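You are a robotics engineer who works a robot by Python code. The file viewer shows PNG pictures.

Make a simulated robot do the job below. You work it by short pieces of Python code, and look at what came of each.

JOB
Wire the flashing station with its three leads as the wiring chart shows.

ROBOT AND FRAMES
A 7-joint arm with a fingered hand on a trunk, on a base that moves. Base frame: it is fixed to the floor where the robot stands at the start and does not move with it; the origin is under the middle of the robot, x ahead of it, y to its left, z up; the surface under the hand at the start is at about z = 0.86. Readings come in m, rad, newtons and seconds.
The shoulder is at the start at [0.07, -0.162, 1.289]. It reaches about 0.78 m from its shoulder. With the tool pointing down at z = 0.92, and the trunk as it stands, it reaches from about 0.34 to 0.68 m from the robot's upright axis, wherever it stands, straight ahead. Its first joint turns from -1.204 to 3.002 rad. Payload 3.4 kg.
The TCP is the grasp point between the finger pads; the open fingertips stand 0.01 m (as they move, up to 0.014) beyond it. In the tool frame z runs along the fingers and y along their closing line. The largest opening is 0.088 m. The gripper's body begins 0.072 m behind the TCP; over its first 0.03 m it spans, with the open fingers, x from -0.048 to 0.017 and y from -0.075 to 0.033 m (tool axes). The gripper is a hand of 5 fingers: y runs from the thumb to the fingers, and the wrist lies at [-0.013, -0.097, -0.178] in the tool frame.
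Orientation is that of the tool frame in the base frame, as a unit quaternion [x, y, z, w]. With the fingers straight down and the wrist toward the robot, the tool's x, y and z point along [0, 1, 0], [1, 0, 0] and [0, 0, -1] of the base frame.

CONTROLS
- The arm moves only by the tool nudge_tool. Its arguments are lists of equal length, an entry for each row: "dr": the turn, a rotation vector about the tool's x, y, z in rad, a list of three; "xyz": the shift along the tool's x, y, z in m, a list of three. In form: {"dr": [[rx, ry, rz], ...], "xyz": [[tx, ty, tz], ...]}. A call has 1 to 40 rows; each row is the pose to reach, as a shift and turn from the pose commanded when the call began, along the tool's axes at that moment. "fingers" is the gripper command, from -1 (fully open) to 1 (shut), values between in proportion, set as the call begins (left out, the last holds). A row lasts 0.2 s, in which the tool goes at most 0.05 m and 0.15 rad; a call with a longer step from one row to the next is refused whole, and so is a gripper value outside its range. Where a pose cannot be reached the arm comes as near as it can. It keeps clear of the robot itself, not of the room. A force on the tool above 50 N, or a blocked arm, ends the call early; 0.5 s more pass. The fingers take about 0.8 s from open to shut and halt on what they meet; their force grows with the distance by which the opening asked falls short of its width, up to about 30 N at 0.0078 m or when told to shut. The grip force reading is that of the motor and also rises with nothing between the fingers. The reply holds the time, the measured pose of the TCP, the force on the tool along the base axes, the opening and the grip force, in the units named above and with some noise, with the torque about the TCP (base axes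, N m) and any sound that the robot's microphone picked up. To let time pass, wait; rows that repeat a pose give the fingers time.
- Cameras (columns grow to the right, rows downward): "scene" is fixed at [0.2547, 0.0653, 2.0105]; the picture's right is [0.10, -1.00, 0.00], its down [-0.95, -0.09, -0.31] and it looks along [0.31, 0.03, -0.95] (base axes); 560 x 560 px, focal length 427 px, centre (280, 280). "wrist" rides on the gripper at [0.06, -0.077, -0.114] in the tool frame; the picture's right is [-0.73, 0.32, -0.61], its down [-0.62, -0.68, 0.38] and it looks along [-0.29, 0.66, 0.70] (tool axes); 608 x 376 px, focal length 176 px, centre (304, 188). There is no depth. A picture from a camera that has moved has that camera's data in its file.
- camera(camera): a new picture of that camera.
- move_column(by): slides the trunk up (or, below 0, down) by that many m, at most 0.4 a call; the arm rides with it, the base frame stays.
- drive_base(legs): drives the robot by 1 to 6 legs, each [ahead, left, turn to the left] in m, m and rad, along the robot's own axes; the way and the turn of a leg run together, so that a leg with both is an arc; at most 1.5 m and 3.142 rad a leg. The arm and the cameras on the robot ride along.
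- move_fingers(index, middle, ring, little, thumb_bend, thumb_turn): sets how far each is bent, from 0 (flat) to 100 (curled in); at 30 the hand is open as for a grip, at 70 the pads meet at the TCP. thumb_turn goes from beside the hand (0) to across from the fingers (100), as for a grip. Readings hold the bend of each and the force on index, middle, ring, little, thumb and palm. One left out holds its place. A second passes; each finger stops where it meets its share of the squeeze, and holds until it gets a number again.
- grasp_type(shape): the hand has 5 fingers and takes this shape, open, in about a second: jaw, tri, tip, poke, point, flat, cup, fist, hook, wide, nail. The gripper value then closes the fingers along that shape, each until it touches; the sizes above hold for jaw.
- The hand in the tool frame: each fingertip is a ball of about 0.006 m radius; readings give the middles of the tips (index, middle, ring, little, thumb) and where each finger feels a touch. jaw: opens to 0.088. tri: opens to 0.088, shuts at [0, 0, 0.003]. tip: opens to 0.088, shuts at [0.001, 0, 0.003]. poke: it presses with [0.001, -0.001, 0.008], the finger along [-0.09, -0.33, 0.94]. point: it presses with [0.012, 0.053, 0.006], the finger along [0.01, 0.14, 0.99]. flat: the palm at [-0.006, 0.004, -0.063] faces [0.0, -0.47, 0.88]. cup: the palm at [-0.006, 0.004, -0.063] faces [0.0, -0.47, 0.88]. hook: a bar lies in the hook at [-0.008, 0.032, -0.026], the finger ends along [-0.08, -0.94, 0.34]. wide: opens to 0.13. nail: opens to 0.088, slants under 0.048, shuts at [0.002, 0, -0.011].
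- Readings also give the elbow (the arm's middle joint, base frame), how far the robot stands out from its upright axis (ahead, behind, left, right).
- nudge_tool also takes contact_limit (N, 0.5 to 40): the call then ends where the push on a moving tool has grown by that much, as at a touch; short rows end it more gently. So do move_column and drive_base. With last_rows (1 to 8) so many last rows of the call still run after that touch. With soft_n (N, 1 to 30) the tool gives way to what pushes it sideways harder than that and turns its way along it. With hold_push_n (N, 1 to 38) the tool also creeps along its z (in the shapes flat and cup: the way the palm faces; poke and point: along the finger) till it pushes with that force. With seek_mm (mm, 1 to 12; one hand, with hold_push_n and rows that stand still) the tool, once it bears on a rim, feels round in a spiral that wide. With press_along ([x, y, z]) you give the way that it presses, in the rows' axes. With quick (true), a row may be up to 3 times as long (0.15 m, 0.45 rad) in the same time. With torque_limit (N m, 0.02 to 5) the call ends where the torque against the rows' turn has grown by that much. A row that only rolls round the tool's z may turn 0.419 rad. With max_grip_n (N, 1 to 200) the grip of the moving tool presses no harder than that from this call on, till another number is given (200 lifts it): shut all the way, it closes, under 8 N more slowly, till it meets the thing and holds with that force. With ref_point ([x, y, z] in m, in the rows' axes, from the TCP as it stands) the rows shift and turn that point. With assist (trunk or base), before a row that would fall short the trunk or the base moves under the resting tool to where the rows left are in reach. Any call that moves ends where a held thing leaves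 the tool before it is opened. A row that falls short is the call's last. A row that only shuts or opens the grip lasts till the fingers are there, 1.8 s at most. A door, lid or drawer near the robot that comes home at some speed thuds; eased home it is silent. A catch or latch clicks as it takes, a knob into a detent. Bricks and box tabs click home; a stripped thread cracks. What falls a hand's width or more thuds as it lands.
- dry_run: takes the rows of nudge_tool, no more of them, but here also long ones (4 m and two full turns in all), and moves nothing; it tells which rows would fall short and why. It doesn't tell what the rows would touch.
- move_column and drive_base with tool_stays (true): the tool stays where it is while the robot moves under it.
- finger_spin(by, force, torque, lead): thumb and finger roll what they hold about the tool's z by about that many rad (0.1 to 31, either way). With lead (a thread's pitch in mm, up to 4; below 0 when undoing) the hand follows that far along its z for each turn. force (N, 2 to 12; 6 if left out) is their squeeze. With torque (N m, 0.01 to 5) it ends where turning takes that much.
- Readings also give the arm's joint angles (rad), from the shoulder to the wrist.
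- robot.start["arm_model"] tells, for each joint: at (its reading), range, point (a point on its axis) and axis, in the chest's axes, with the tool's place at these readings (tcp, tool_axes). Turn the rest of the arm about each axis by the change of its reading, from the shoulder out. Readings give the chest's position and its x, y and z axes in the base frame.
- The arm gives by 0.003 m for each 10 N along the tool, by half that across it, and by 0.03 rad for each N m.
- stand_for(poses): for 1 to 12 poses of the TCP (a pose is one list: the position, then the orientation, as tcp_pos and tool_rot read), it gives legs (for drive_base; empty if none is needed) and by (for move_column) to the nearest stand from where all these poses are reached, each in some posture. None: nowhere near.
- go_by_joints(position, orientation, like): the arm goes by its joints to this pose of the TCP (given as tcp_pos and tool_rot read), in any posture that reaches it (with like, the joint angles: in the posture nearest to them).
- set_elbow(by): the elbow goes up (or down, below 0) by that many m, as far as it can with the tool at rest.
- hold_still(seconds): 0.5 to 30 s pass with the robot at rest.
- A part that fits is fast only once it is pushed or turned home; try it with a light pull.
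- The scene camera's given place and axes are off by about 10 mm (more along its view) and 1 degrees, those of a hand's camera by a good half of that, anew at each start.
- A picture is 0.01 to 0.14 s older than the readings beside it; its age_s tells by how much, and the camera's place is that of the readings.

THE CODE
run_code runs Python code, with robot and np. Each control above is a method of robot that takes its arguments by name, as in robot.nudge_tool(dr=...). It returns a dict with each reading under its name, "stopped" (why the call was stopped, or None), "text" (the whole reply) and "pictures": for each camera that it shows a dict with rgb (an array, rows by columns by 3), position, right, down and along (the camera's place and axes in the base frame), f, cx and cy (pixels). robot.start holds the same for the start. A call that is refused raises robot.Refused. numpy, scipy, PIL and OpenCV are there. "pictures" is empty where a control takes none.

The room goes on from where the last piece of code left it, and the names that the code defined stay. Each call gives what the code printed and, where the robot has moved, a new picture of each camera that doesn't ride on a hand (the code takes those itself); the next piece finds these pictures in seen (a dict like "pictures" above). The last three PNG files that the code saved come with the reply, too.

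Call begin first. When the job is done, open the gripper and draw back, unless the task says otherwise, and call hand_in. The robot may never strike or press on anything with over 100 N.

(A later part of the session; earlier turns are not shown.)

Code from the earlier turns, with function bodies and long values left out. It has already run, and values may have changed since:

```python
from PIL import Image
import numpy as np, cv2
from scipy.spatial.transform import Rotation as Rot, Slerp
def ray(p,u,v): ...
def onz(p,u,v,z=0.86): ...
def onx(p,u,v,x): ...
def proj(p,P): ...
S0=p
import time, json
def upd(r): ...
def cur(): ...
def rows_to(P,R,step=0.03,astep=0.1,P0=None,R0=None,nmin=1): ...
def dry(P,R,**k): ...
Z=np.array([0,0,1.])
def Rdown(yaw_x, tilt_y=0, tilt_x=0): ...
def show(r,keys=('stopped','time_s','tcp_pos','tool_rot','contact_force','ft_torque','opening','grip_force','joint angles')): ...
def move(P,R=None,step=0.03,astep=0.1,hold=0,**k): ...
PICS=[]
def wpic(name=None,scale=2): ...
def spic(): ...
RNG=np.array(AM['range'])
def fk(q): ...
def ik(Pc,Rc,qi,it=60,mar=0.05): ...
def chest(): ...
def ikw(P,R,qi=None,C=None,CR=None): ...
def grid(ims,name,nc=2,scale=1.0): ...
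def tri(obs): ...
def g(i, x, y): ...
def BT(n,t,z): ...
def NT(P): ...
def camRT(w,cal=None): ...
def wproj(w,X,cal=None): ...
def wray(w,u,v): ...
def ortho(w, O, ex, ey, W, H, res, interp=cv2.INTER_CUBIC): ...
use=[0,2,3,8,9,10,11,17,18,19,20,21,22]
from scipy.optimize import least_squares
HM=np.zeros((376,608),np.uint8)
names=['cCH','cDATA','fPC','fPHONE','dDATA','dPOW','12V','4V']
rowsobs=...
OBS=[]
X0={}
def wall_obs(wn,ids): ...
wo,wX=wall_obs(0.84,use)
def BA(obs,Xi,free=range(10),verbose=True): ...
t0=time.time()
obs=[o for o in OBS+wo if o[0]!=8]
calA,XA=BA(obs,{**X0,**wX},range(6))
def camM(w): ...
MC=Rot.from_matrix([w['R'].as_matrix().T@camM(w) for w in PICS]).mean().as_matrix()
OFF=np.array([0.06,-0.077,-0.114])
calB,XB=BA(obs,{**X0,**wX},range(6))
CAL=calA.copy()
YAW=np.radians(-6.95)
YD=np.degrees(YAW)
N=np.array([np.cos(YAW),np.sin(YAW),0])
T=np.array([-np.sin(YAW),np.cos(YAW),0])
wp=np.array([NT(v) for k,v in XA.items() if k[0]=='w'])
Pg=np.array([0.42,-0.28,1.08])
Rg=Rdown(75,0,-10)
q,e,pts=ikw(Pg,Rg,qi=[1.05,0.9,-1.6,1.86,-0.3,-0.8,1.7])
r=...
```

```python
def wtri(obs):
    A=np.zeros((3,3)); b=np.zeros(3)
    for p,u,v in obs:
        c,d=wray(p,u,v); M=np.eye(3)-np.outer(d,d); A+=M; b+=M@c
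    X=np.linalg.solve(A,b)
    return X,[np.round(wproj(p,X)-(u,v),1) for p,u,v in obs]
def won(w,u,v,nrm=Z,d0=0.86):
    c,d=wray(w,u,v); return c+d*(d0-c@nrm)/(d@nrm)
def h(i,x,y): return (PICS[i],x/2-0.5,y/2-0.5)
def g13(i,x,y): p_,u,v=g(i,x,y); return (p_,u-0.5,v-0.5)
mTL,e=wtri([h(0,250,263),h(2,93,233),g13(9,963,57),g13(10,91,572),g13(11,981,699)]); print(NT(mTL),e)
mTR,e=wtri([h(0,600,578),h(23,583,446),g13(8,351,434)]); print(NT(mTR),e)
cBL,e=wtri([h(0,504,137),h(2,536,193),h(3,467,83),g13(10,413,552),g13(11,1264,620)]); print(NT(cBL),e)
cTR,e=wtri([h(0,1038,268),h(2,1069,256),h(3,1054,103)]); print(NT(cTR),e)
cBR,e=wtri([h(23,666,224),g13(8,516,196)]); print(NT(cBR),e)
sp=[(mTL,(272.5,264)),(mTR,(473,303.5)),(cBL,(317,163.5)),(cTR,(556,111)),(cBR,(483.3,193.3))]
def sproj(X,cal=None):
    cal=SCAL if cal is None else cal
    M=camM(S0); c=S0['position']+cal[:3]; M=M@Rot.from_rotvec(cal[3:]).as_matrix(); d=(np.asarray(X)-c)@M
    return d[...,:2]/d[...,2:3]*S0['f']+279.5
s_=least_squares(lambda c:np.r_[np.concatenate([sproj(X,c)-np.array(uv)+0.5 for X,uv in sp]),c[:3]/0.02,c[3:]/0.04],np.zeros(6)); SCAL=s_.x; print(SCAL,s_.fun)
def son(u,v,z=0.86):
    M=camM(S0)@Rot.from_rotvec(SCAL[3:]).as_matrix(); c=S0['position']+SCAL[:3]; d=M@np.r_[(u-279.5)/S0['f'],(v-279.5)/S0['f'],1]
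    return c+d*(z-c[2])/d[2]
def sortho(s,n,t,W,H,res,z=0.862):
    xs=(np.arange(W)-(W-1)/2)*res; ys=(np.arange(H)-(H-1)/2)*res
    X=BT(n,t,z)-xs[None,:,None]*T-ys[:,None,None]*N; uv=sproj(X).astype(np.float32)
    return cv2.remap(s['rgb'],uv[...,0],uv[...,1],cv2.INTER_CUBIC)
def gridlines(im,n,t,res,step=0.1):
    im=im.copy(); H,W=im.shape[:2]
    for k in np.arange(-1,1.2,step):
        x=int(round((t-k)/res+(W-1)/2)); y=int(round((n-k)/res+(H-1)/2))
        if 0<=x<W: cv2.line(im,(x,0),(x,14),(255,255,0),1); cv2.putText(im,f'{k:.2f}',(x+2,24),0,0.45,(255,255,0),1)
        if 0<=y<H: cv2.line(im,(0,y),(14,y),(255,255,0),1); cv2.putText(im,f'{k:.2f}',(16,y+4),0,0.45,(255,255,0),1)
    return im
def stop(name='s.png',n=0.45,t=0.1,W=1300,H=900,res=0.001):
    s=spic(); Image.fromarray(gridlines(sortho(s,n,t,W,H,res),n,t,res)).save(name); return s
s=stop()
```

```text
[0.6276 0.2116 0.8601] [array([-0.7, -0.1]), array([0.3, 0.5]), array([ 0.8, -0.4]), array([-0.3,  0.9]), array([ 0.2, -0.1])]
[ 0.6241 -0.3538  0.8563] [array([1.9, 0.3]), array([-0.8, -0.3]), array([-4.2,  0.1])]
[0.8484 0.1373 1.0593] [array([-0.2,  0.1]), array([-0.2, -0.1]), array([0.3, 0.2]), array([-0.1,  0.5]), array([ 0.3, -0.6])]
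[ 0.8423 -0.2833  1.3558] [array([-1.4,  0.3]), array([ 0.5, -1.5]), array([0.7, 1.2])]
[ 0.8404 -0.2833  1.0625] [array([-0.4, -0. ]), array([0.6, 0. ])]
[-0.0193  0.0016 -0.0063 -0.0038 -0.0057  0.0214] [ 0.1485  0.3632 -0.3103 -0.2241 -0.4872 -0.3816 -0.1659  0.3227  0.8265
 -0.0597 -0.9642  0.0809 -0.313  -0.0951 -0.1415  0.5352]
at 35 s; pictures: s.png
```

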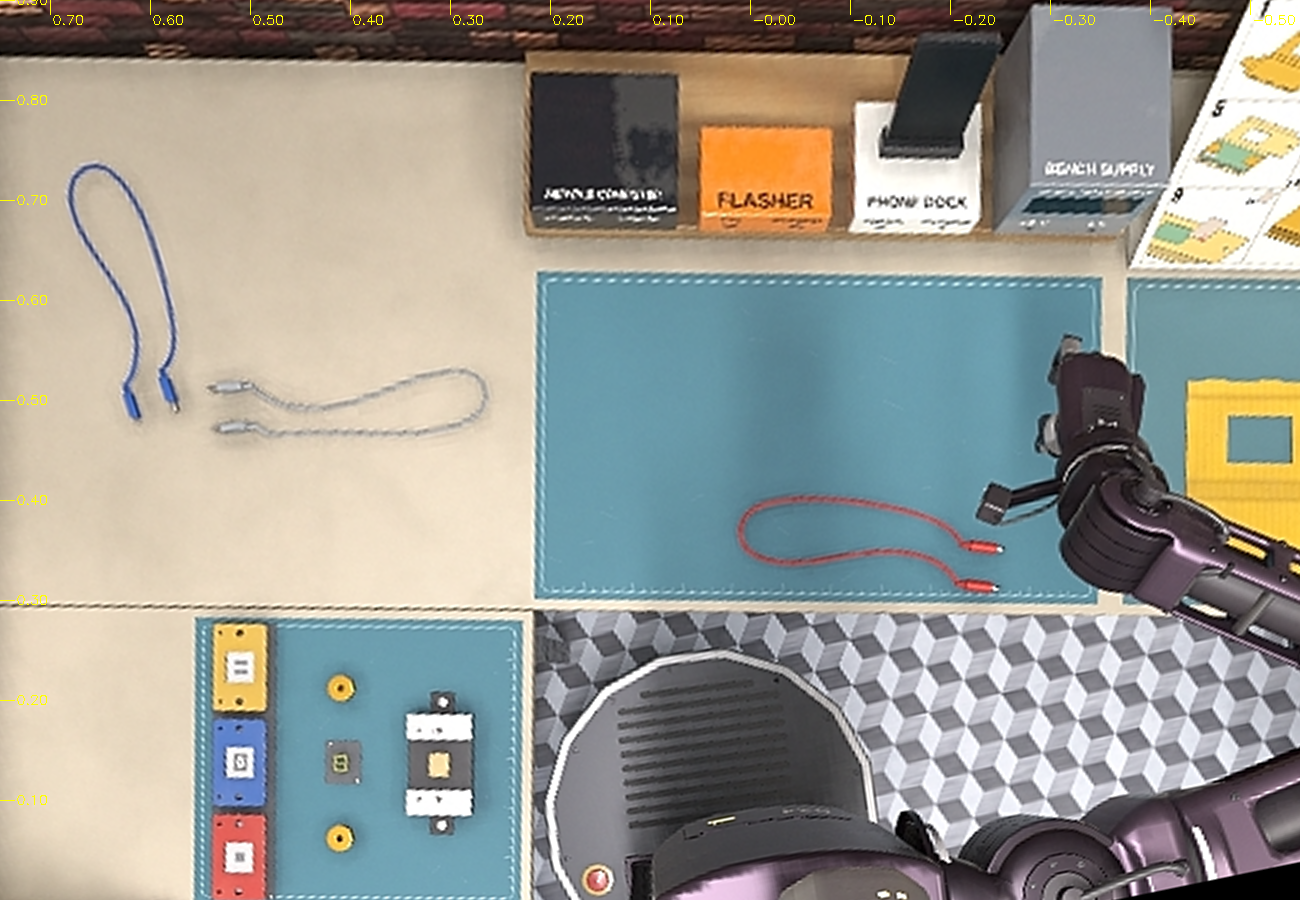

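```python
PIN=np.array([0.0015,0,-0.011])
def tcp_for(pinch,R): return np.asarray(pinch)-R.apply(PIN)
def chest_at(n,t,hd,z):
    P=BT(n,t,z); return P,Rot.from_euler('z',hd,degrees=True).as_matrix()
rng=np.random.default_rng(0)
def iksearch(P,R,C,CR,k=25):
    sols=[]
    for j in range(k):
        qi=np.array([1.2,0.9,-1.5,1.6,0,-0.6,0])+rng.normal(size=7)*np.array([.5,.4,.6,.4,1.0,.5,1.8]); qi=np.clip(qi,RNG[:,0]+.1,RNG[:,1]-.1)
        q,e,pts=ikw(P,R,qi,C,CR)
        if e<5e-4: sols.append((np.min(np.minimum(q-RNG[:,0],RNG[:,1]-q)),q,pts))
    sols.sort(key=lambda s:-s[0]); return sols
def rep(name,P,R,C,CR):
    s=iksearch(P,R,C,CR,12)
    print(name,len(s),*( [round(s[0][0],2),s[0][1].round(2),NT(s[0][2][3]).round(2)] if s else []))
for z in (1.2,1.29,1.4):
  print('z',z); C,CR=chest_at(0,0,0,z)
  R=Rdown(-97,20); rep('redA',tcp_for(BT(0.353,-0.233,0.868),R),R,C,CR)
  for k,t in dict(V4=-0.331,dP=-0.184,dD=-0.124,fPh=-0.042,fPC=0.022,cD=0.1085).items():
    R=Rdown(YD,25); rep(k,tcp_for(BT(0.64,t,0.905),R),R,C,CR)
```

```text
z 1.2
redA 9 0.07 [ 1.72  0.72 -2.5   1.78 -1.17  1.35  1.02] [ 0.35 -0.31  1.21]
V4 7 0.2 [ 1.52  0.8  -2.07  1.23  0.9  -1.21  2.61] [ 0.34 -0.32  1.18]
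dP 8 0.11 [ 1.63  0.43 -2.3   1.25  1.14 -1.3   2.88] [ 0.39 -0.22  1.2 ]
dD 3 0.07 [ 1.61  0.28 -2.29  1.17 -1.92  1.35 -0.23] [ 0.4  -0.18  1.19]
fPh 4 0.05 [ 1.59  0.03 -2.35  0.95  1.38 -1.36  2.89] [ 0.39 -0.1   1.19]
fPC 7 0.05 [ 1.52 -0.23 -2.52  0.61 -1.51  1.35 -0.38] [ 0.37 -0.03  1.16]
cD 0
z 1.29
redA 11 0.14 [ 1.43  0.64 -2.43  1.53  1.91 -1.26 -2.18] [ 0.36 -0.29  1.23]
V4 8 0.31 [ 0.67  0.12  0.38  0.95 -0.73 -1.11  1.6 ] [ 0.3  -0.17  1.07]
dP 8 0.22 [ 1.37  0.35 -2.23  0.98 -2.1   1.19 -0.27] [ 0.38 -0.2   1.21]
dD 10 0.15 [ 0.72 -0.24  0.27  0.87 -1.07 -1.26  1.92] [ 0.3  -0.06  1.08]
fPh 5 0.09 [ 1.24 -0.05 -2.09  0.53  1.07 -1.32  2.75] [ 0.37 -0.07  1.18]
fPC 0
cD 0
z 1.4
redA 11 0.19 [ 1.06  0.48 -2.29  1.02  1.88 -1.23 -2.38] [ 0.34 -0.24  1.24]
V4 0
dP 0
dD 0
fPh 0
fPC 0
cD 0
at 35 s; pictures: none, as the robot has not moved
```

```python
SOCK=dict(V4=-0.331,dP=-0.184,dD=-0.124,fPh=-0.042,fPC=0.022,cD=0.1085)
for hd,bn,bt,z in [(45,0,0,1.25),(70,0,0,1.25),(70,0.05,0,1.29),(95,0.0,0,1.25)]:
  print('hd',hd,bn,bt,z); C,CR=chest_at(bn,bt,hd,z)
  R=Rdown(-97,20); rep('redA',tcp_for(BT(0.353,-0.233,0.868),R),R,C,CR)
  R=Rdown(83,20); rep('greyA',tcp_for(BT(0.513,0.52,0.868),R),R,C,CR)
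  R=Rdown(190,-10); rep('blueA',tcp_for(BT(0.51,0.585,0.868),R),R,C,CR)
  for k,t in SOCK.items():
    R=Rdown(YD,25); rep(k,tcp_for(BT(0.64,t,0.905),R),R,C,CR)
```

```text
hd 45 0 0 1.25
redA 10 0.45 [ 0.24  1.72 -1.5   1.89 -1.29  0.96  0.9 ] [ 0.41 -0.24  1.27]
greyA 0
blueA 0
V4 12 0.4 [ 0.54  0.47  1.67  1.38 -0.73 -1.01  0.85] [ 0.38 -0.04  1.02]
dP 9 0.15 [ 0.59  1.58 -1.37  1.6  -2.31  1.26 -0.09] [ 0.42 -0.22  1.23]
dD 4 0.09 [ 0.49  0.11  1.12  1.61 -0.92 -1.33  1.38] [0.31 0.04 0.99]
fPh 5 0.17 [ 0.68 -0.05  1.13  1.55 -1.18 -1.24  1.47] [0.3  0.11 1.02]
fPC 0
cD 4 0.05 [ 1.6   0.68 -2.51  1.2  -1.67  1.33  0.09] [0.47 0.04 1.23]
hd 70 0 0 1.25
redA 9 0.29 [-0.86  1.67 -1.25  1.75  0.12  0.47 -0.36] [ 0.47 -0.03  1.25]
greyA 12 0.54 [ 1.27  0.66 -1.97  0.92 -2.3   0.87 -0.86] [0.39 0.23 1.16]
blueA 0
V4 12 0.51 [-0.24  1.55 -2.06  1.15 -0.82 -0.13 -0.62] [ 0.47 -0.06  1.22]
dP 10 0.22 [ 1.34  2.06 -2.35  1.54 -2.28  1.   -0.08] [ 0.42 -0.16  1.26]
dD 11 0.74 [-0.2   1.82 -1.33  1.6  -2.02  0.67  0.35] [ 0.47 -0.02  1.3 ]
fPh 9 0.32 [ 0.44  1.75 -1.52  1.62 -2.04  1.1   0.18] [ 0.47 -0.05  1.28]
fPC 9 0.12 [-0.79  1.86 -0.43  1.58  1.33 -1.   -2.88] [0.48 0.03 1.29]
cD 2 0.07 [ 0.69  0.18  1.32  1.43 -1.27 -1.34  1.68] [0.3  0.2  1.02]
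hd 70 0.05 0 1.29
redA 4 0.33 [-0.83  1.52 -1.2   1.78 -0.16  0.29 -0.1 ] [ 0.51 -0.06  1.25]
greyA 9 0.49 [ 1.2   0.58 -1.97  0.93  0.75 -0.92  2.44] [0.42 0.24 1.18]
blueA 0
V4 8 0.38 [-0.15  0.46  2.13  1.29 -0.36 -1.03  1.02] [ 0.36 -0.06  1.03]
dP 12 0.53 [ 0.32  1.73 -1.97  1.65  0.77 -0.66 -2.47] [ 0.52 -0.06  1.31]
dD 10 0.38 [ 0.45  1.73 -1.88  1.72  0.88 -0.87 -2.62] [ 0.52 -0.06  1.31]
fPh 9 0.44 [ 1.02  0.29  2.12  1.74  1.98  0.59 -2.22] [0.38 0.24 1.13]
fPC 9 0.55 [ 1.03  0.15  2.    1.69 -1.4  -0.66  1.27] [0.35 0.26 1.12]
cD 9 0.47 [ 1.14  0.07  1.98  1.55  1.34  0.68 -1.45] [0.33 0.29 1.15]
hd 95 0.0 0 1.25
redA 8 0.44 [-0.71  1.2  -1.9   1.45  0.96  0.89 -1.  ] [0.43 0.06 1.15]
greyA 9 0.59 [ 0.89  0.19  1.58  1.22 -0.81 -0.75  0.4 ] [0.18 0.35 1.06]
blueA 0
V4 7 0.2 [-0.95  0.78 -2.36  0.42 -1.32 -0.56  0.96] [ 0.38 -0.06  1.13]
dP 8 0.19 [-0.32  1.34 -2.38  1.24 -1.25 -0.34  0.35] [0.44 0.11 1.17]
dD 9 0.24 [-0.09  1.53 -2.33  1.37 -1.17 -0.11  0.08] [0.45 0.14 1.22]
fPh 11 0.2 [ 0.44  1.76 -2.37  1.47 -1.66  0.35  0.3 ] [0.45 0.13 1.28]
fPC 10 0.8 [-0.15  1.76 -1.7   1.48 -1.48  0.45  0.2 ] [0.44 0.17 1.28]
cD 2 0.63 [-0.    1.77 -1.51  1.41 -1.49  0.78  0.13] [0.44 0.17 1.28]
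at 35 s; pictures: none, as the robot has not moved
```

```python
R=Rdown(83,20); print(robot.stand_for(poses=[list(map(float,tcp_for(BT(0.513,0.52,0.868),R)))+list(map(float,R.as_quat()))])['text'])
R=Rdown(190,0); print(robot.stand_for(poses=[list(map(float,tcp_for(BT(0.50,0.62,0.868),R)))+list(map(float,R.as_quat()))])['text'])
r=upd(robot.drive_base(legs=[[0,0,0.6]])); print(r['text'])
s=spic(); Image.fromarray(s['rgb']).resize((840,840)).save('a.png')
```

```text
legs: [[0.0, 0.075, 0.0], [0.0, 0.0, 1.047]]
by: -0.2
legs: None
by: None
time_s: 37.2
tcp_pos: [0.5041, 0.0092, 1.0801]
tool_rot: [0.573, 0.815, 0.071, 0.051]
contact_force: [0.7, 0.9, 0.3]
ft_torque: [-0.02, -0.01, -0.03]
opening: 0.0223
grip_force: 0.0
shape: nail
bend: [70.0, 93.0, 95.0, 96.0, 50.0, 100.0]
finger forces: [0.0, 0.1, 0.0, 0.1, 0.0, 0.0]
fingertips: [[0.0016, 0.0169, -0.0102], [-0.0079, -0.0022, -0.0387], [-0.0207, -0.0063, -0.0466], [-0.0307, -0.0069, -0.0522], [0.0012, -0.0182, -0.0102]]
joint angles: [1.471, 1.443, -1.674, 2.463, 0.583, -1.288, 1.461]
elbow: [0.3785, -0.3032, 1.2736]
trunk travel left (down, up): [-0.769, 0.171]
robot x, y, heading: [0.0012, -0.0007, 0.607]
stands out: [0.467, 0.261, 0.261, 0.53]
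chest position: [0.0015, -0.0019, 1.2829]
chest axes: [[0.822, 0.5694, -0.0005], [-0.5694, 0.822, 0.002], [0.0015, -0.0014, 1.0]]
at 37 s; pictures: scene, a.png
```

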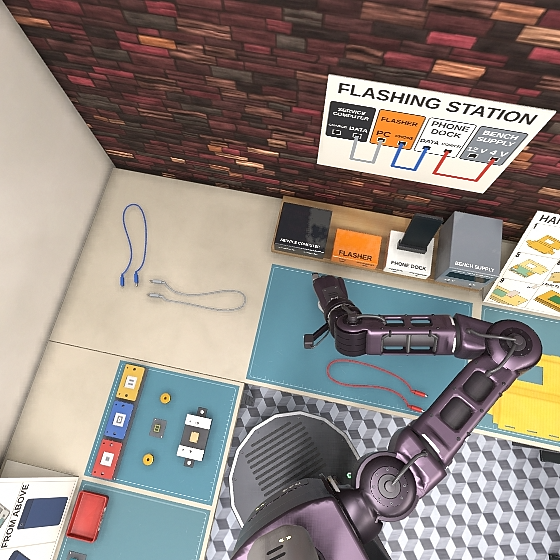

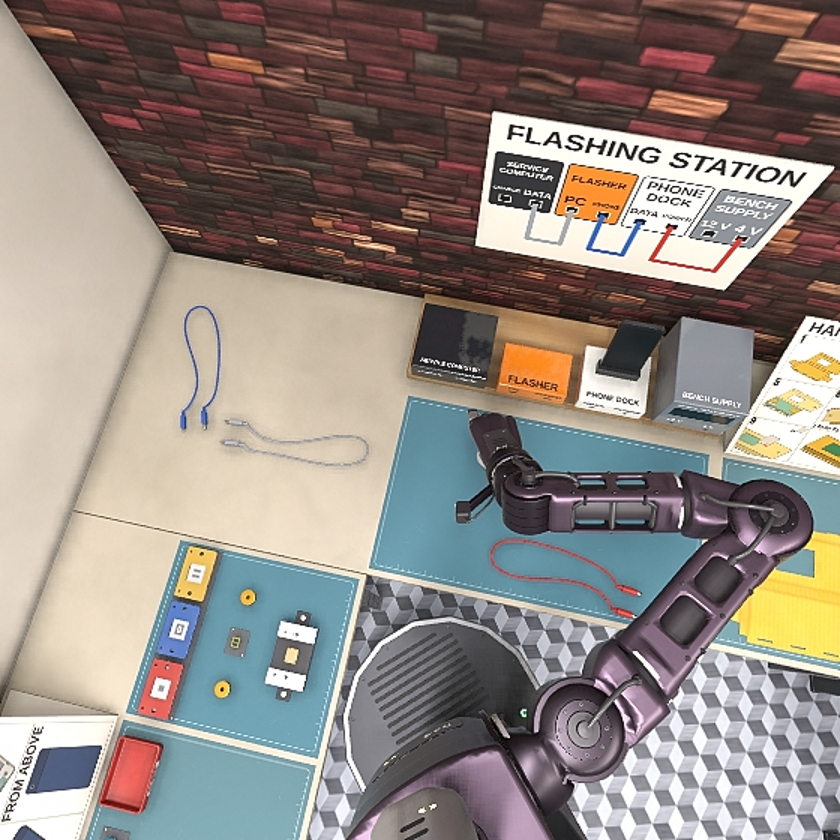

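```python
def overlay(w,pts,name,scale=2,col=(255,0,255)):
    im_=cv2.resize(w['rgb'],None,fx=scale,fy=scale,interpolation=cv2.INTER_CUBIC)
    for X in pts:
        u,v=(wproj(w,X)+0.5)*scale-0.5
        if -50<u<3000 and -50<v<3000: cv2.circle(im_,(int(u*16),int(v*16)),2*16,col,1,cv2.LINE_AA,4)
    Image.fromarray(im_).save(name)
FN=0.6568; SZ=0.9048
SP={k:BT(FN,t,SZ) for k,t in dict(cCH=0.1757,cD=0.1085,fPC=0.022,fPh=-0.042,dD=-0.1239,dP=-0.1843,V12=-0.268,V4=-0.331).items()}
w=wpic(); overlay(w,list(SP.values())+[mTL,cBL],'a.png')
r=upd(robot.drive_base(legs=[[0,0,0.6]])); show(r); print(r['robot x, y, heading'])
w=wpic('b.png')
```

```text
{'stopped': None, 'time_s': 39.4, 'tcp_pos': [0.4094, 0.2973, 1.0795], 'tool_rot': [0.301, 0.95, 0.084, 0.026], 'contact_force': [0.7, -1.0, -0.4], 'ft_torque': [-0.02, -0.03, 0.01], 'opening': 0.0223, 'grip_force': 0.0, 'joint angles': [1.471, 1.443, -1.674, 2.463, 0.581, -1.286, 1.461]}
[0.0001, 0.0022, 1.221]
at 39 s; pictures: scene, a.png, b.png
```

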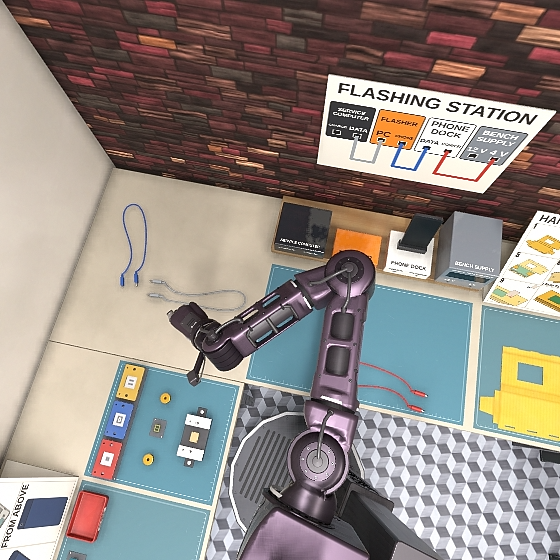

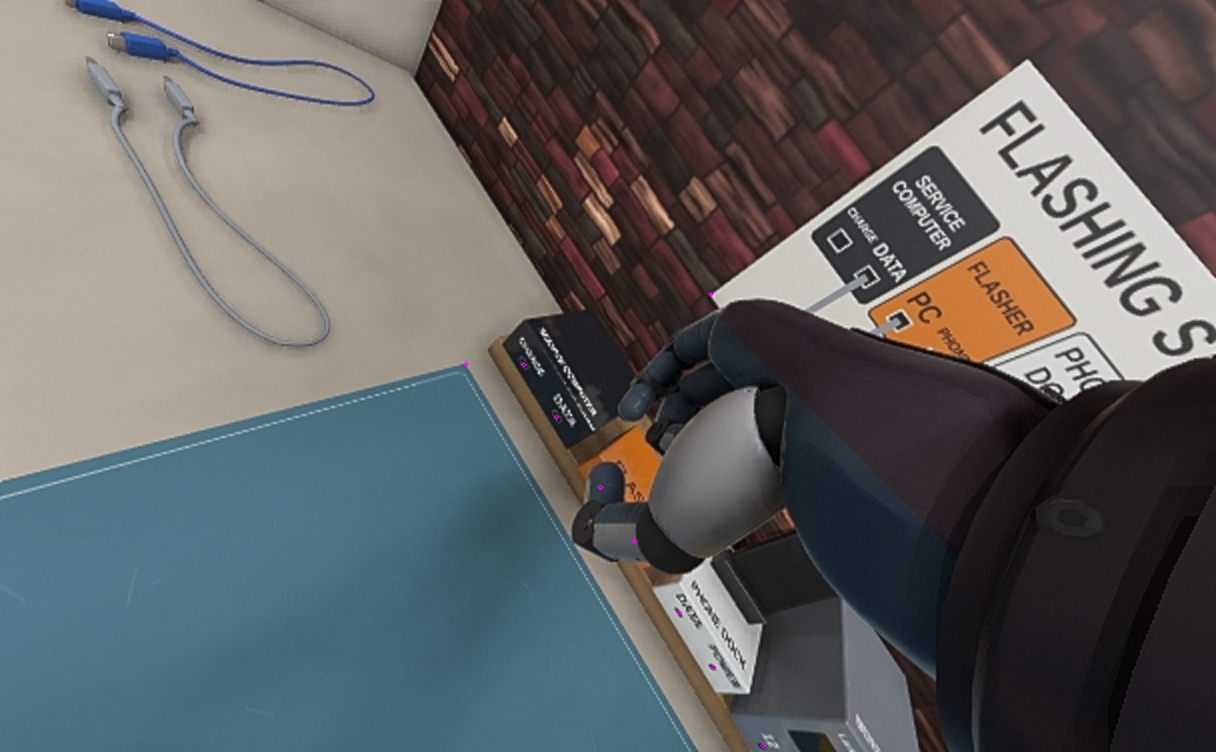

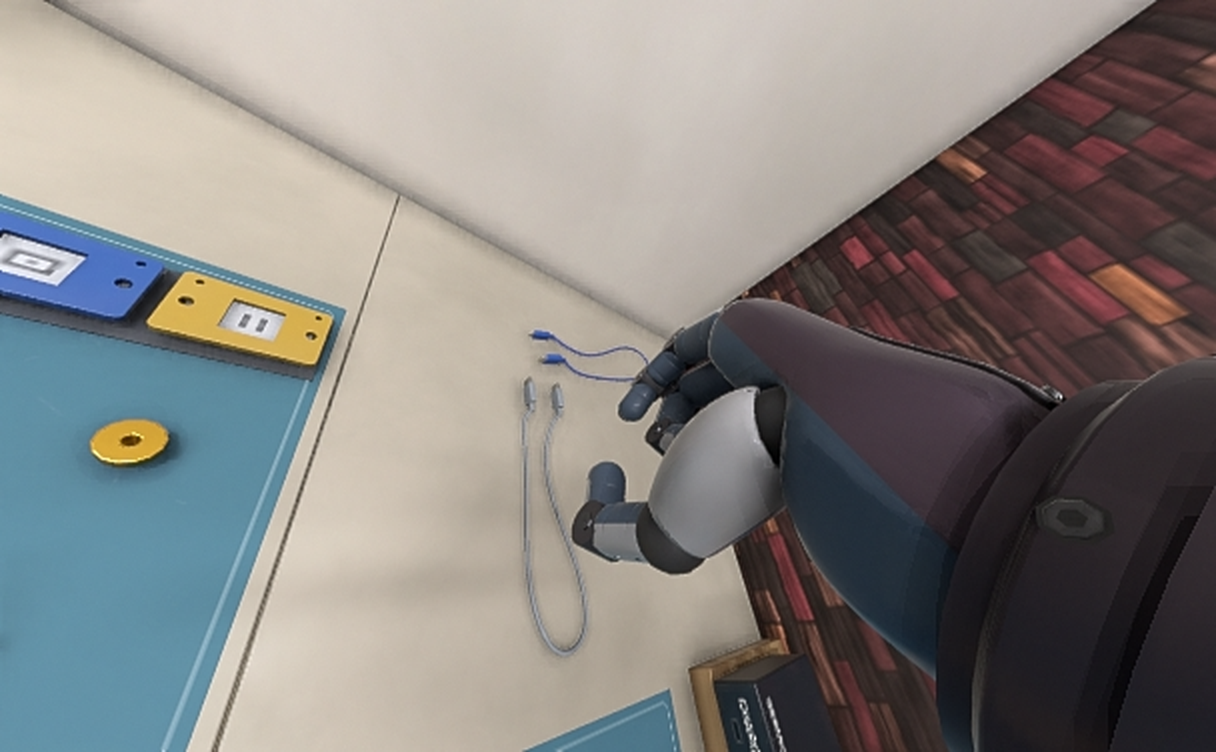

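```python
def wtop(w,n,t,W=700,H=700,res=0.0003,z=0.865):
    return ortho(w,BT(n,t,z),-T,-N,W,H,res)[0]
def safe_move(P,R,**k):
    t=dry(P,R)
    if not t.startswith('every'): print('NOT MOVED:',t[:300]); return None
    return move(P,R,**k)
r=upd(robot.move_column(by=-0.07))
r=safe_move(BT(0.53,0.50,0.95),Rdown(120,10,-20),hold=2); show(r); w1=wpic('a.png')
r=safe_move(BT(0.56,0.50,0.92),Rdown(95,15,-20),hold=2); show(r); w2=wpic('b.png')
grid([wtop(w1,0.5,0.55),wtop(w2,0.5,0.55)],'c.png')
```

```text
{'stopped': None, 'time_s': 42.9, 'tcp_pos': [0.5881, 0.433, 0.9478], 'tool_rot': [0.503, 0.842, 0.193, 0.012], 'contact_force': [0.7, 0.6, -0.5], 'ft_torque': [0.02, -0.02, 0.0], 'opening': 0.0223, 'grip_force': 0.2, 'joint angles': [1.321, 1.066, -1.674, 1.524, 0.358, -0.976, 1.806]}
{'stopped': None, 'time_s': 44.6, 'tcp_pos': [0.6154, 0.4291, 0.9216], 'tool_rot': [0.678, 0.704, 0.212, 0.024], 'contact_force': [-0.8, -0.7, 0.4], 'ft_torque': [0.04, 0.01, -0.02], 'opening': 0.0223, 'grip_force': 0.1, 'joint angles': [1.23, 0.89, -1.595, 1.29, 0.356, -1.255, 2.08]}
at 45 s; pictures: scene, a.png, b.png, c.png
```

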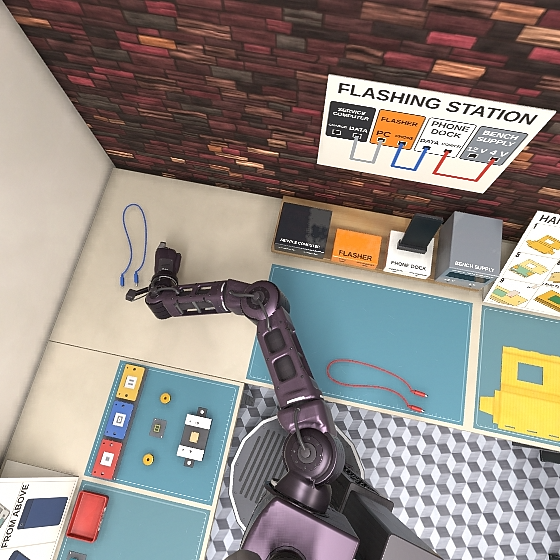

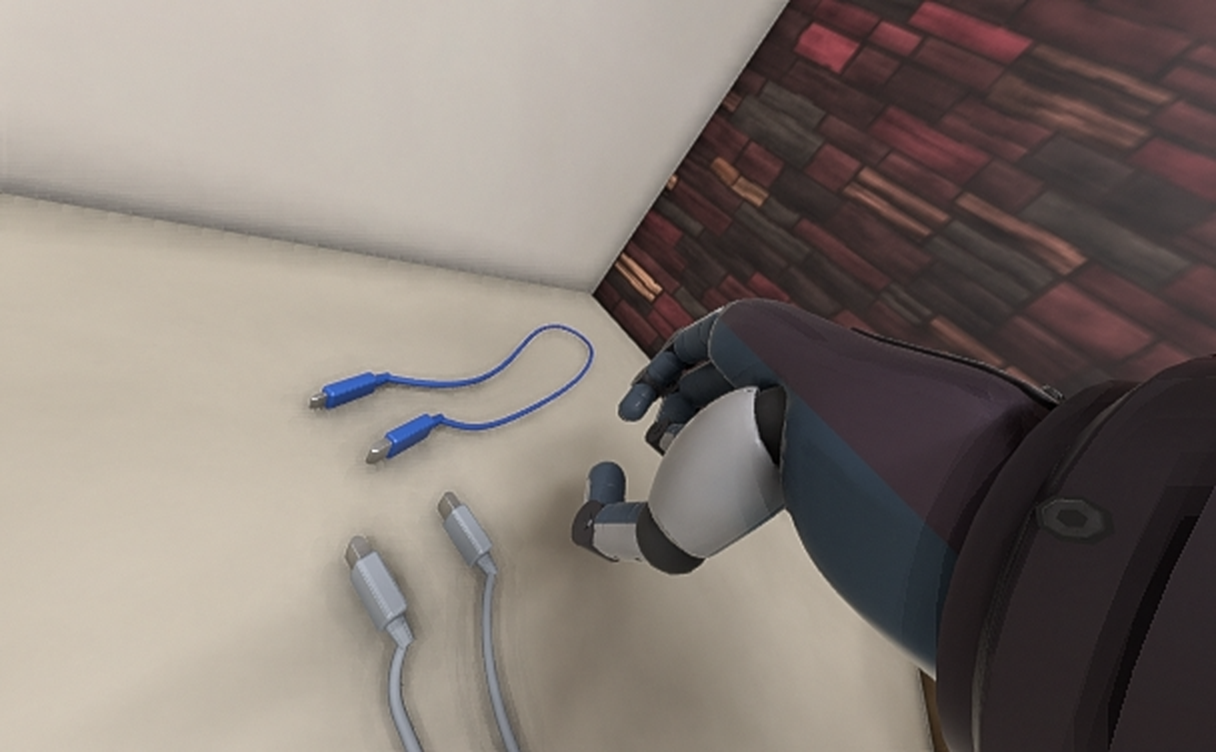

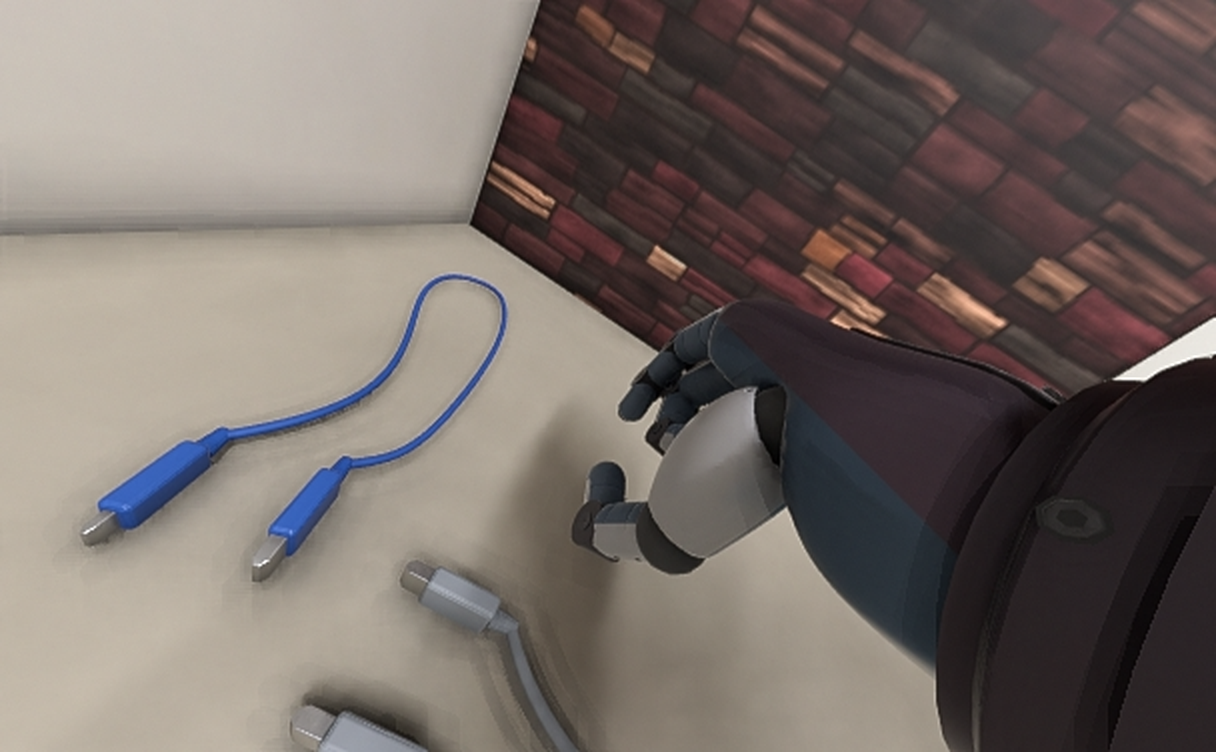

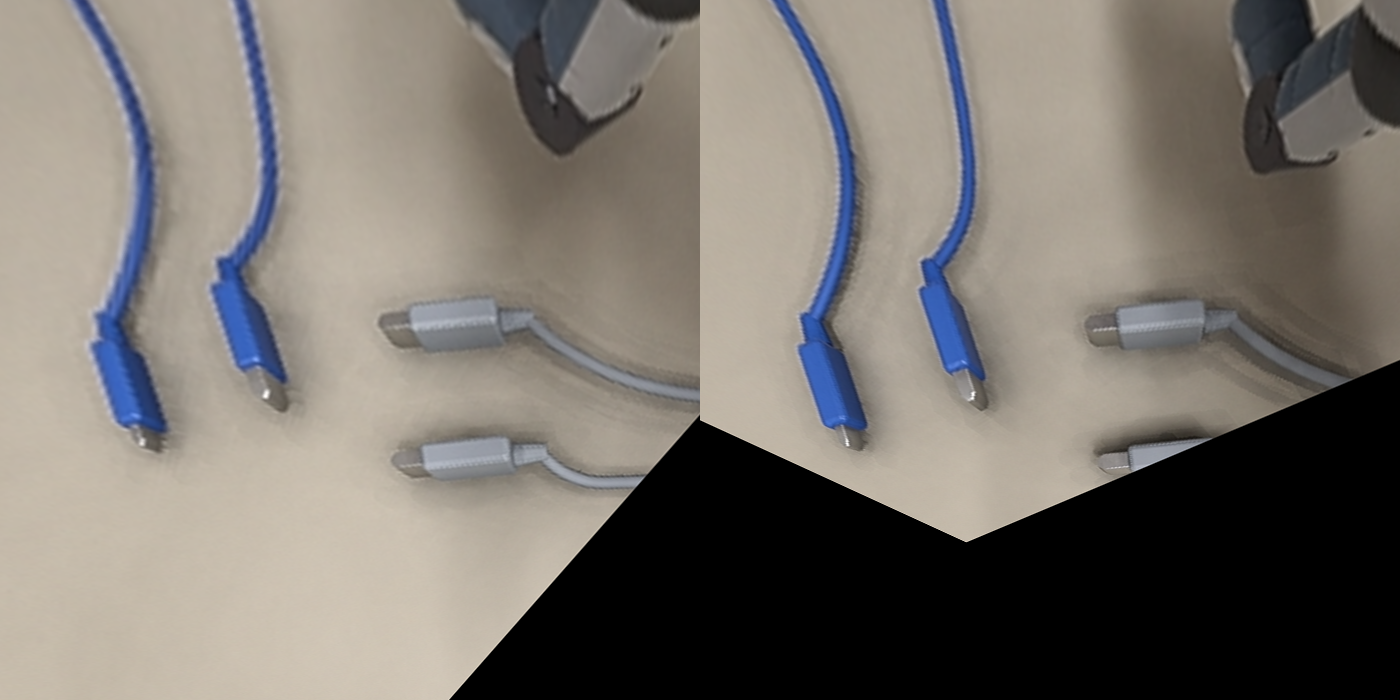

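```python
def vcam(w,X,W=500,H=400,res=0.00015,up=Z):
    c,M=camRT(w); d=X-c; d/=np.linalg.norm(d); ex=np.cross(d,up); 
    if np.linalg.norm(ex)<0.2: ex=np.cross(d,N)
    ex/=np.linalg.norm(ex); ey=np.cross(d,ex)
    return ortho(w,X,ex,ey,W,H,res,cv2.INTER_LANCZOS4)[0]
ws=[w1,w2]
for P,R in [(BT(0.52,0.50,0.92),Rdown(100,0,-35)),(BT(0.49,0.52,0.92),Rdown(105,5,-40))]:
    r=safe_move(P,R,hold=2); w=wpic(); ws.append(w); print(NT(camRT(w)[0]),r and r['contact_force'])
pl=[BT(0.508,0.526,0.867),BT(0.467,0.523,0.867),BT(0.505,0.582,0.867),BT(0.49,0.617,0.867)]
grid([vcam(w,X,380,300,0.00017) for w in ws for X in pl],'a.png',4)
```

```text
[0.3817 0.52   0.9672] [0.4, 0.6, -0.1]
[0.3492 0.5244 0.9599] [1.0, -0.3, -0.4]
at 48 s; pictures: scene, a.png
```

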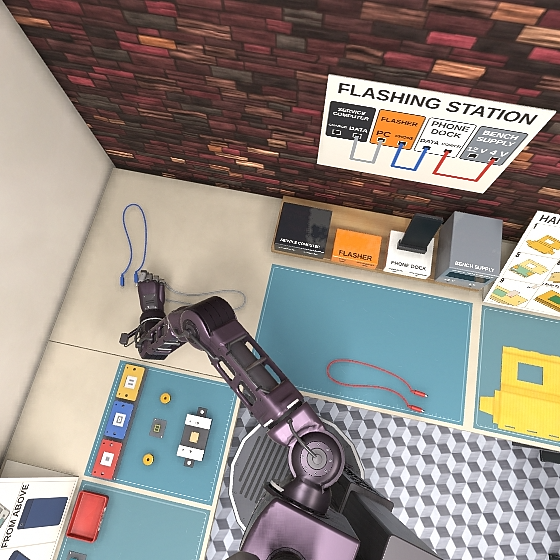

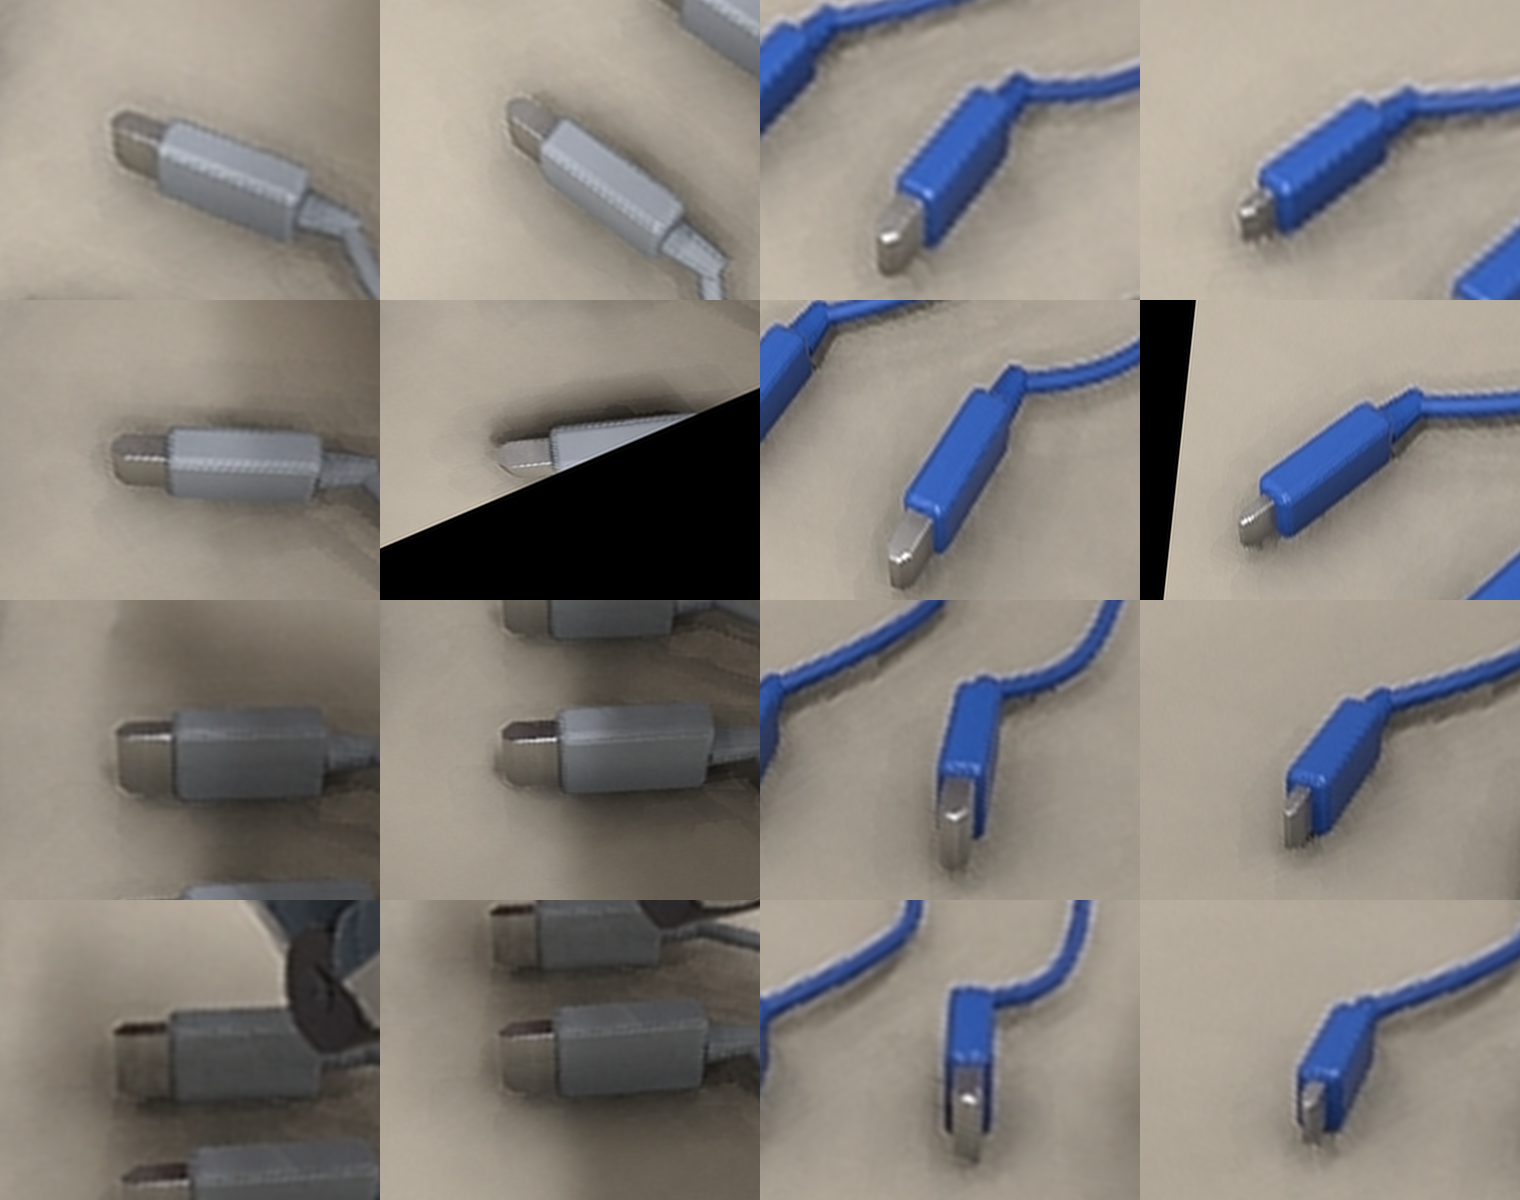

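```python
from scipy.ndimage import map_coordinates, gaussian_filter
from scipy.optimize import minimize
def box_edges(x0,x1,hy,hz):
    E=[]
    for sy in(-1,1):
        for sz in(-1,1): E.append(([x0,sy*hy,sz*hz],[x1,sy*hy,sz*hz],[0,sy,0],[0,0,sz]))
    for x,sx in((x0,-1),(x1,1)):
        for sy in(-1,1): E.append(([x,sy*hy,-hz],[x,sy*hy,hz],[sx,0,0],[0,sy,0]))
        for sz in(-1,1): E.append(([x,-hy,sz*hz],[x,hy,sz*hz],[sx,0,0],[0,0,sz]))
    return [tuple(np.array(a,float) for a in e) for e in E]
def plug_edges(d):
    L,th,wd,sl,st,sw=d
    return box_edges(-L/2,L/2,th/2,wd/2)+box_edges(L/2,L/2+sl,st/2,sw/2)
DA=[0.026,0.008,0.014,0.010,0.0045,0.012]
def vdraw(w,X,models,W=380,H=300,res=0.00017,up=Z,pts=()):
    c,M=camRT(w); d=X-c; D=np.linalg.norm(d); d=d/D; ex=np.cross(d,up)
    if np.linalg.norm(ex)<0.2: ex=np.cross(d,N)
    ex/=np.linalg.norm(ex); ey=np.cross(d,ex)
    im_=ortho(w,X,ex,ey,W,H,res,cv2.INTER_LANCZOS4)[0].copy()
    def pp(Y):
        v=Y-c; v=v*D/(v@d); return (int(16*(v@ex/res+(W-1)/2)),int(16*(v@ey/res+(H-1)/2)))
    for (Pp,Rp,dm) in models:
        for a,b,n1,n2 in plug_edges(dm):
            A=Pp+Rp.apply(a);B=Pp+Rp.apply(b); v=c-(A+B)/2
            if Rp.apply(n1)@v>0 or Rp.apply(n2)@v>0: cv2.line(im_,pp(A),pp(B),(255,255,0),1,cv2.LINE_AA,4)
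    for Y in pts: cv2.circle(im_,pp(Y),48,(255,0,255),1,cv2.LINE_AA,4)
    return im_
def Rplug(yaw,roll=0,pitch=0): return Rot.from_euler('ZYX',[yaw,pitch,roll],degrees=True)
def gradimg(w,sig):
    key=('g',sig)
    if key not in w:
        f=w['rgb'].astype(float); f=np.log(f+30)
        w[key]=(np.stack([gaussian_filter(f[...,k],sig,order=(0,1)) for k in range(3)]),np.stack([gaussian_filter(f[...,k],sig,order=(1,0)) for k in range(3)]))
    return w[key]
def edge_score(ws,Pp,Rp,dm,sig):
    s=0; Rm=Rp.as_matrix(); E=plug_edges(dm); tt=np.linspace(0.15,0.85,8)[:,None]
    for w in ws:
        c,M=camRT(w); gx,gy=gradimg(w,sig); PP=[];WW=[]
        for k,(a,b,n1,n2) in enumerate(E):
            A=Pp+Rm@a;B=Pp+Rm@b; v=c-(A+B)/2; v1=(Rm@n1)@v>0; v2=(Rm@n2)@v>0
            if v1!=v2 or (v1 and k>=4 and k<12):
                if k>=16 and k<20: continue
                PP.append(A+tt*(B-A)); WW.append(np.linalg.norm(b-a)*(1 if k<12 else 0.5))
        uv=wproj(w,np.array(PP)); dd=uv[:,-1]-uv[:,0]; nn=np.stack([-dd[:,1],dd[:,0]],1); nn/=np.linalg.norm(nn,axis=1)[:,None]+1e-9
        co=[uv[...,1],uv[...,0]]
        gn=np.stack([map_coordinates(gx[k],co,order=1)*nn[:,0:1]+map_coordinates(gy[k],co,order=1)*nn[:,1:2] for k in range(3)])
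        s+=(np.sqrt(np.linalg.norm(gn,axis=0)+1e-4).mean(1)*np.array(WW)).sum()/np.sum(WW)
    return s/len(ws)
def fit_plug(ws,Pp,Rp,dm,free=(0,1,2,3,4,5),dfree=(),sigs=(1.5,0.8)):
    free=list(free); dfree=list(dfree); sc=np.array([.001]*3+[.07]*3)
    def un(x):
        v=np.zeros(6); v[free]=x[:len(free)]; v*=sc; d=np.array(dm,float); d[dfree]+=x[len(free):]*0.001
        return Pp+Rp.apply(v[:3]),Rp*Rot.from_rotvec(v[3:]),d
    x=np.zeros(len(free)+len(dfree))
    for sg in sigs:
        r=minimize(lambda x:-edge_score(ws,*un(x),sg),x,method='Nelder-Mead',options=dict(initial_simplex=np.vstack([x,x+np.eye(len(x))*0.7]),xatol=0.03,fatol=1e-4,maxfev=900)); x=r.x
    return un(x)
G1=fit_plug(ws[:3],BT(0.509,0.522,0.867),Rplug(YD+93),DA,dfree=(0,1,2))
G2=fit_plug([ws[0],ws[2],ws[3]],BT(0.468,0.519,0.867),Rplug(YD+93),DA,dfree=(0,1,2))
B1=fit_plug(ws,BT(0.508,0.583,0.867),Rplug(YD+199),DA,dfree=(0,1,2))
DC=[0.026,0.008,0.013,0.007,0.003,0.009]
B2=fit_plug(ws,BT(0.491,0.618,0.867),Rplug(YD+199),DC,dfree=(0,1,2))
for m in (G1,G2,B1,B2): print(NT(m[0]),m[1].as_euler('ZYX',degrees=True),m[2])
grid([vdraw(w,m[0],[m]) for w in ws for m in (G1,G2,B1,B2)],'a.png',4)
```

```text
[0.5061 0.5162 0.8667] [85.225   5.9282 -5.7455] [0.0238 0.0069 0.0166 0.01   0.0045 0.012 ]
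[0.4679 0.5198 0.8652] [86.8025 11.1472 -4.5796] [0.0281 0.0083 0.0133 0.01   0.0045 0.012 ]
[0.5095 0.5798 0.8677] [-166.5325  -13.6094   10.1082] [0.03   0.0063 0.0105 0.01   0.0045 0.012 ]
[0.489  0.6136 0.8674] [-160.5728  -14.9804   13.009 ] [0.0294 0.0041 0.0116 0.007  0.003  0.009 ]
at 48 s; pictures: a.png
```

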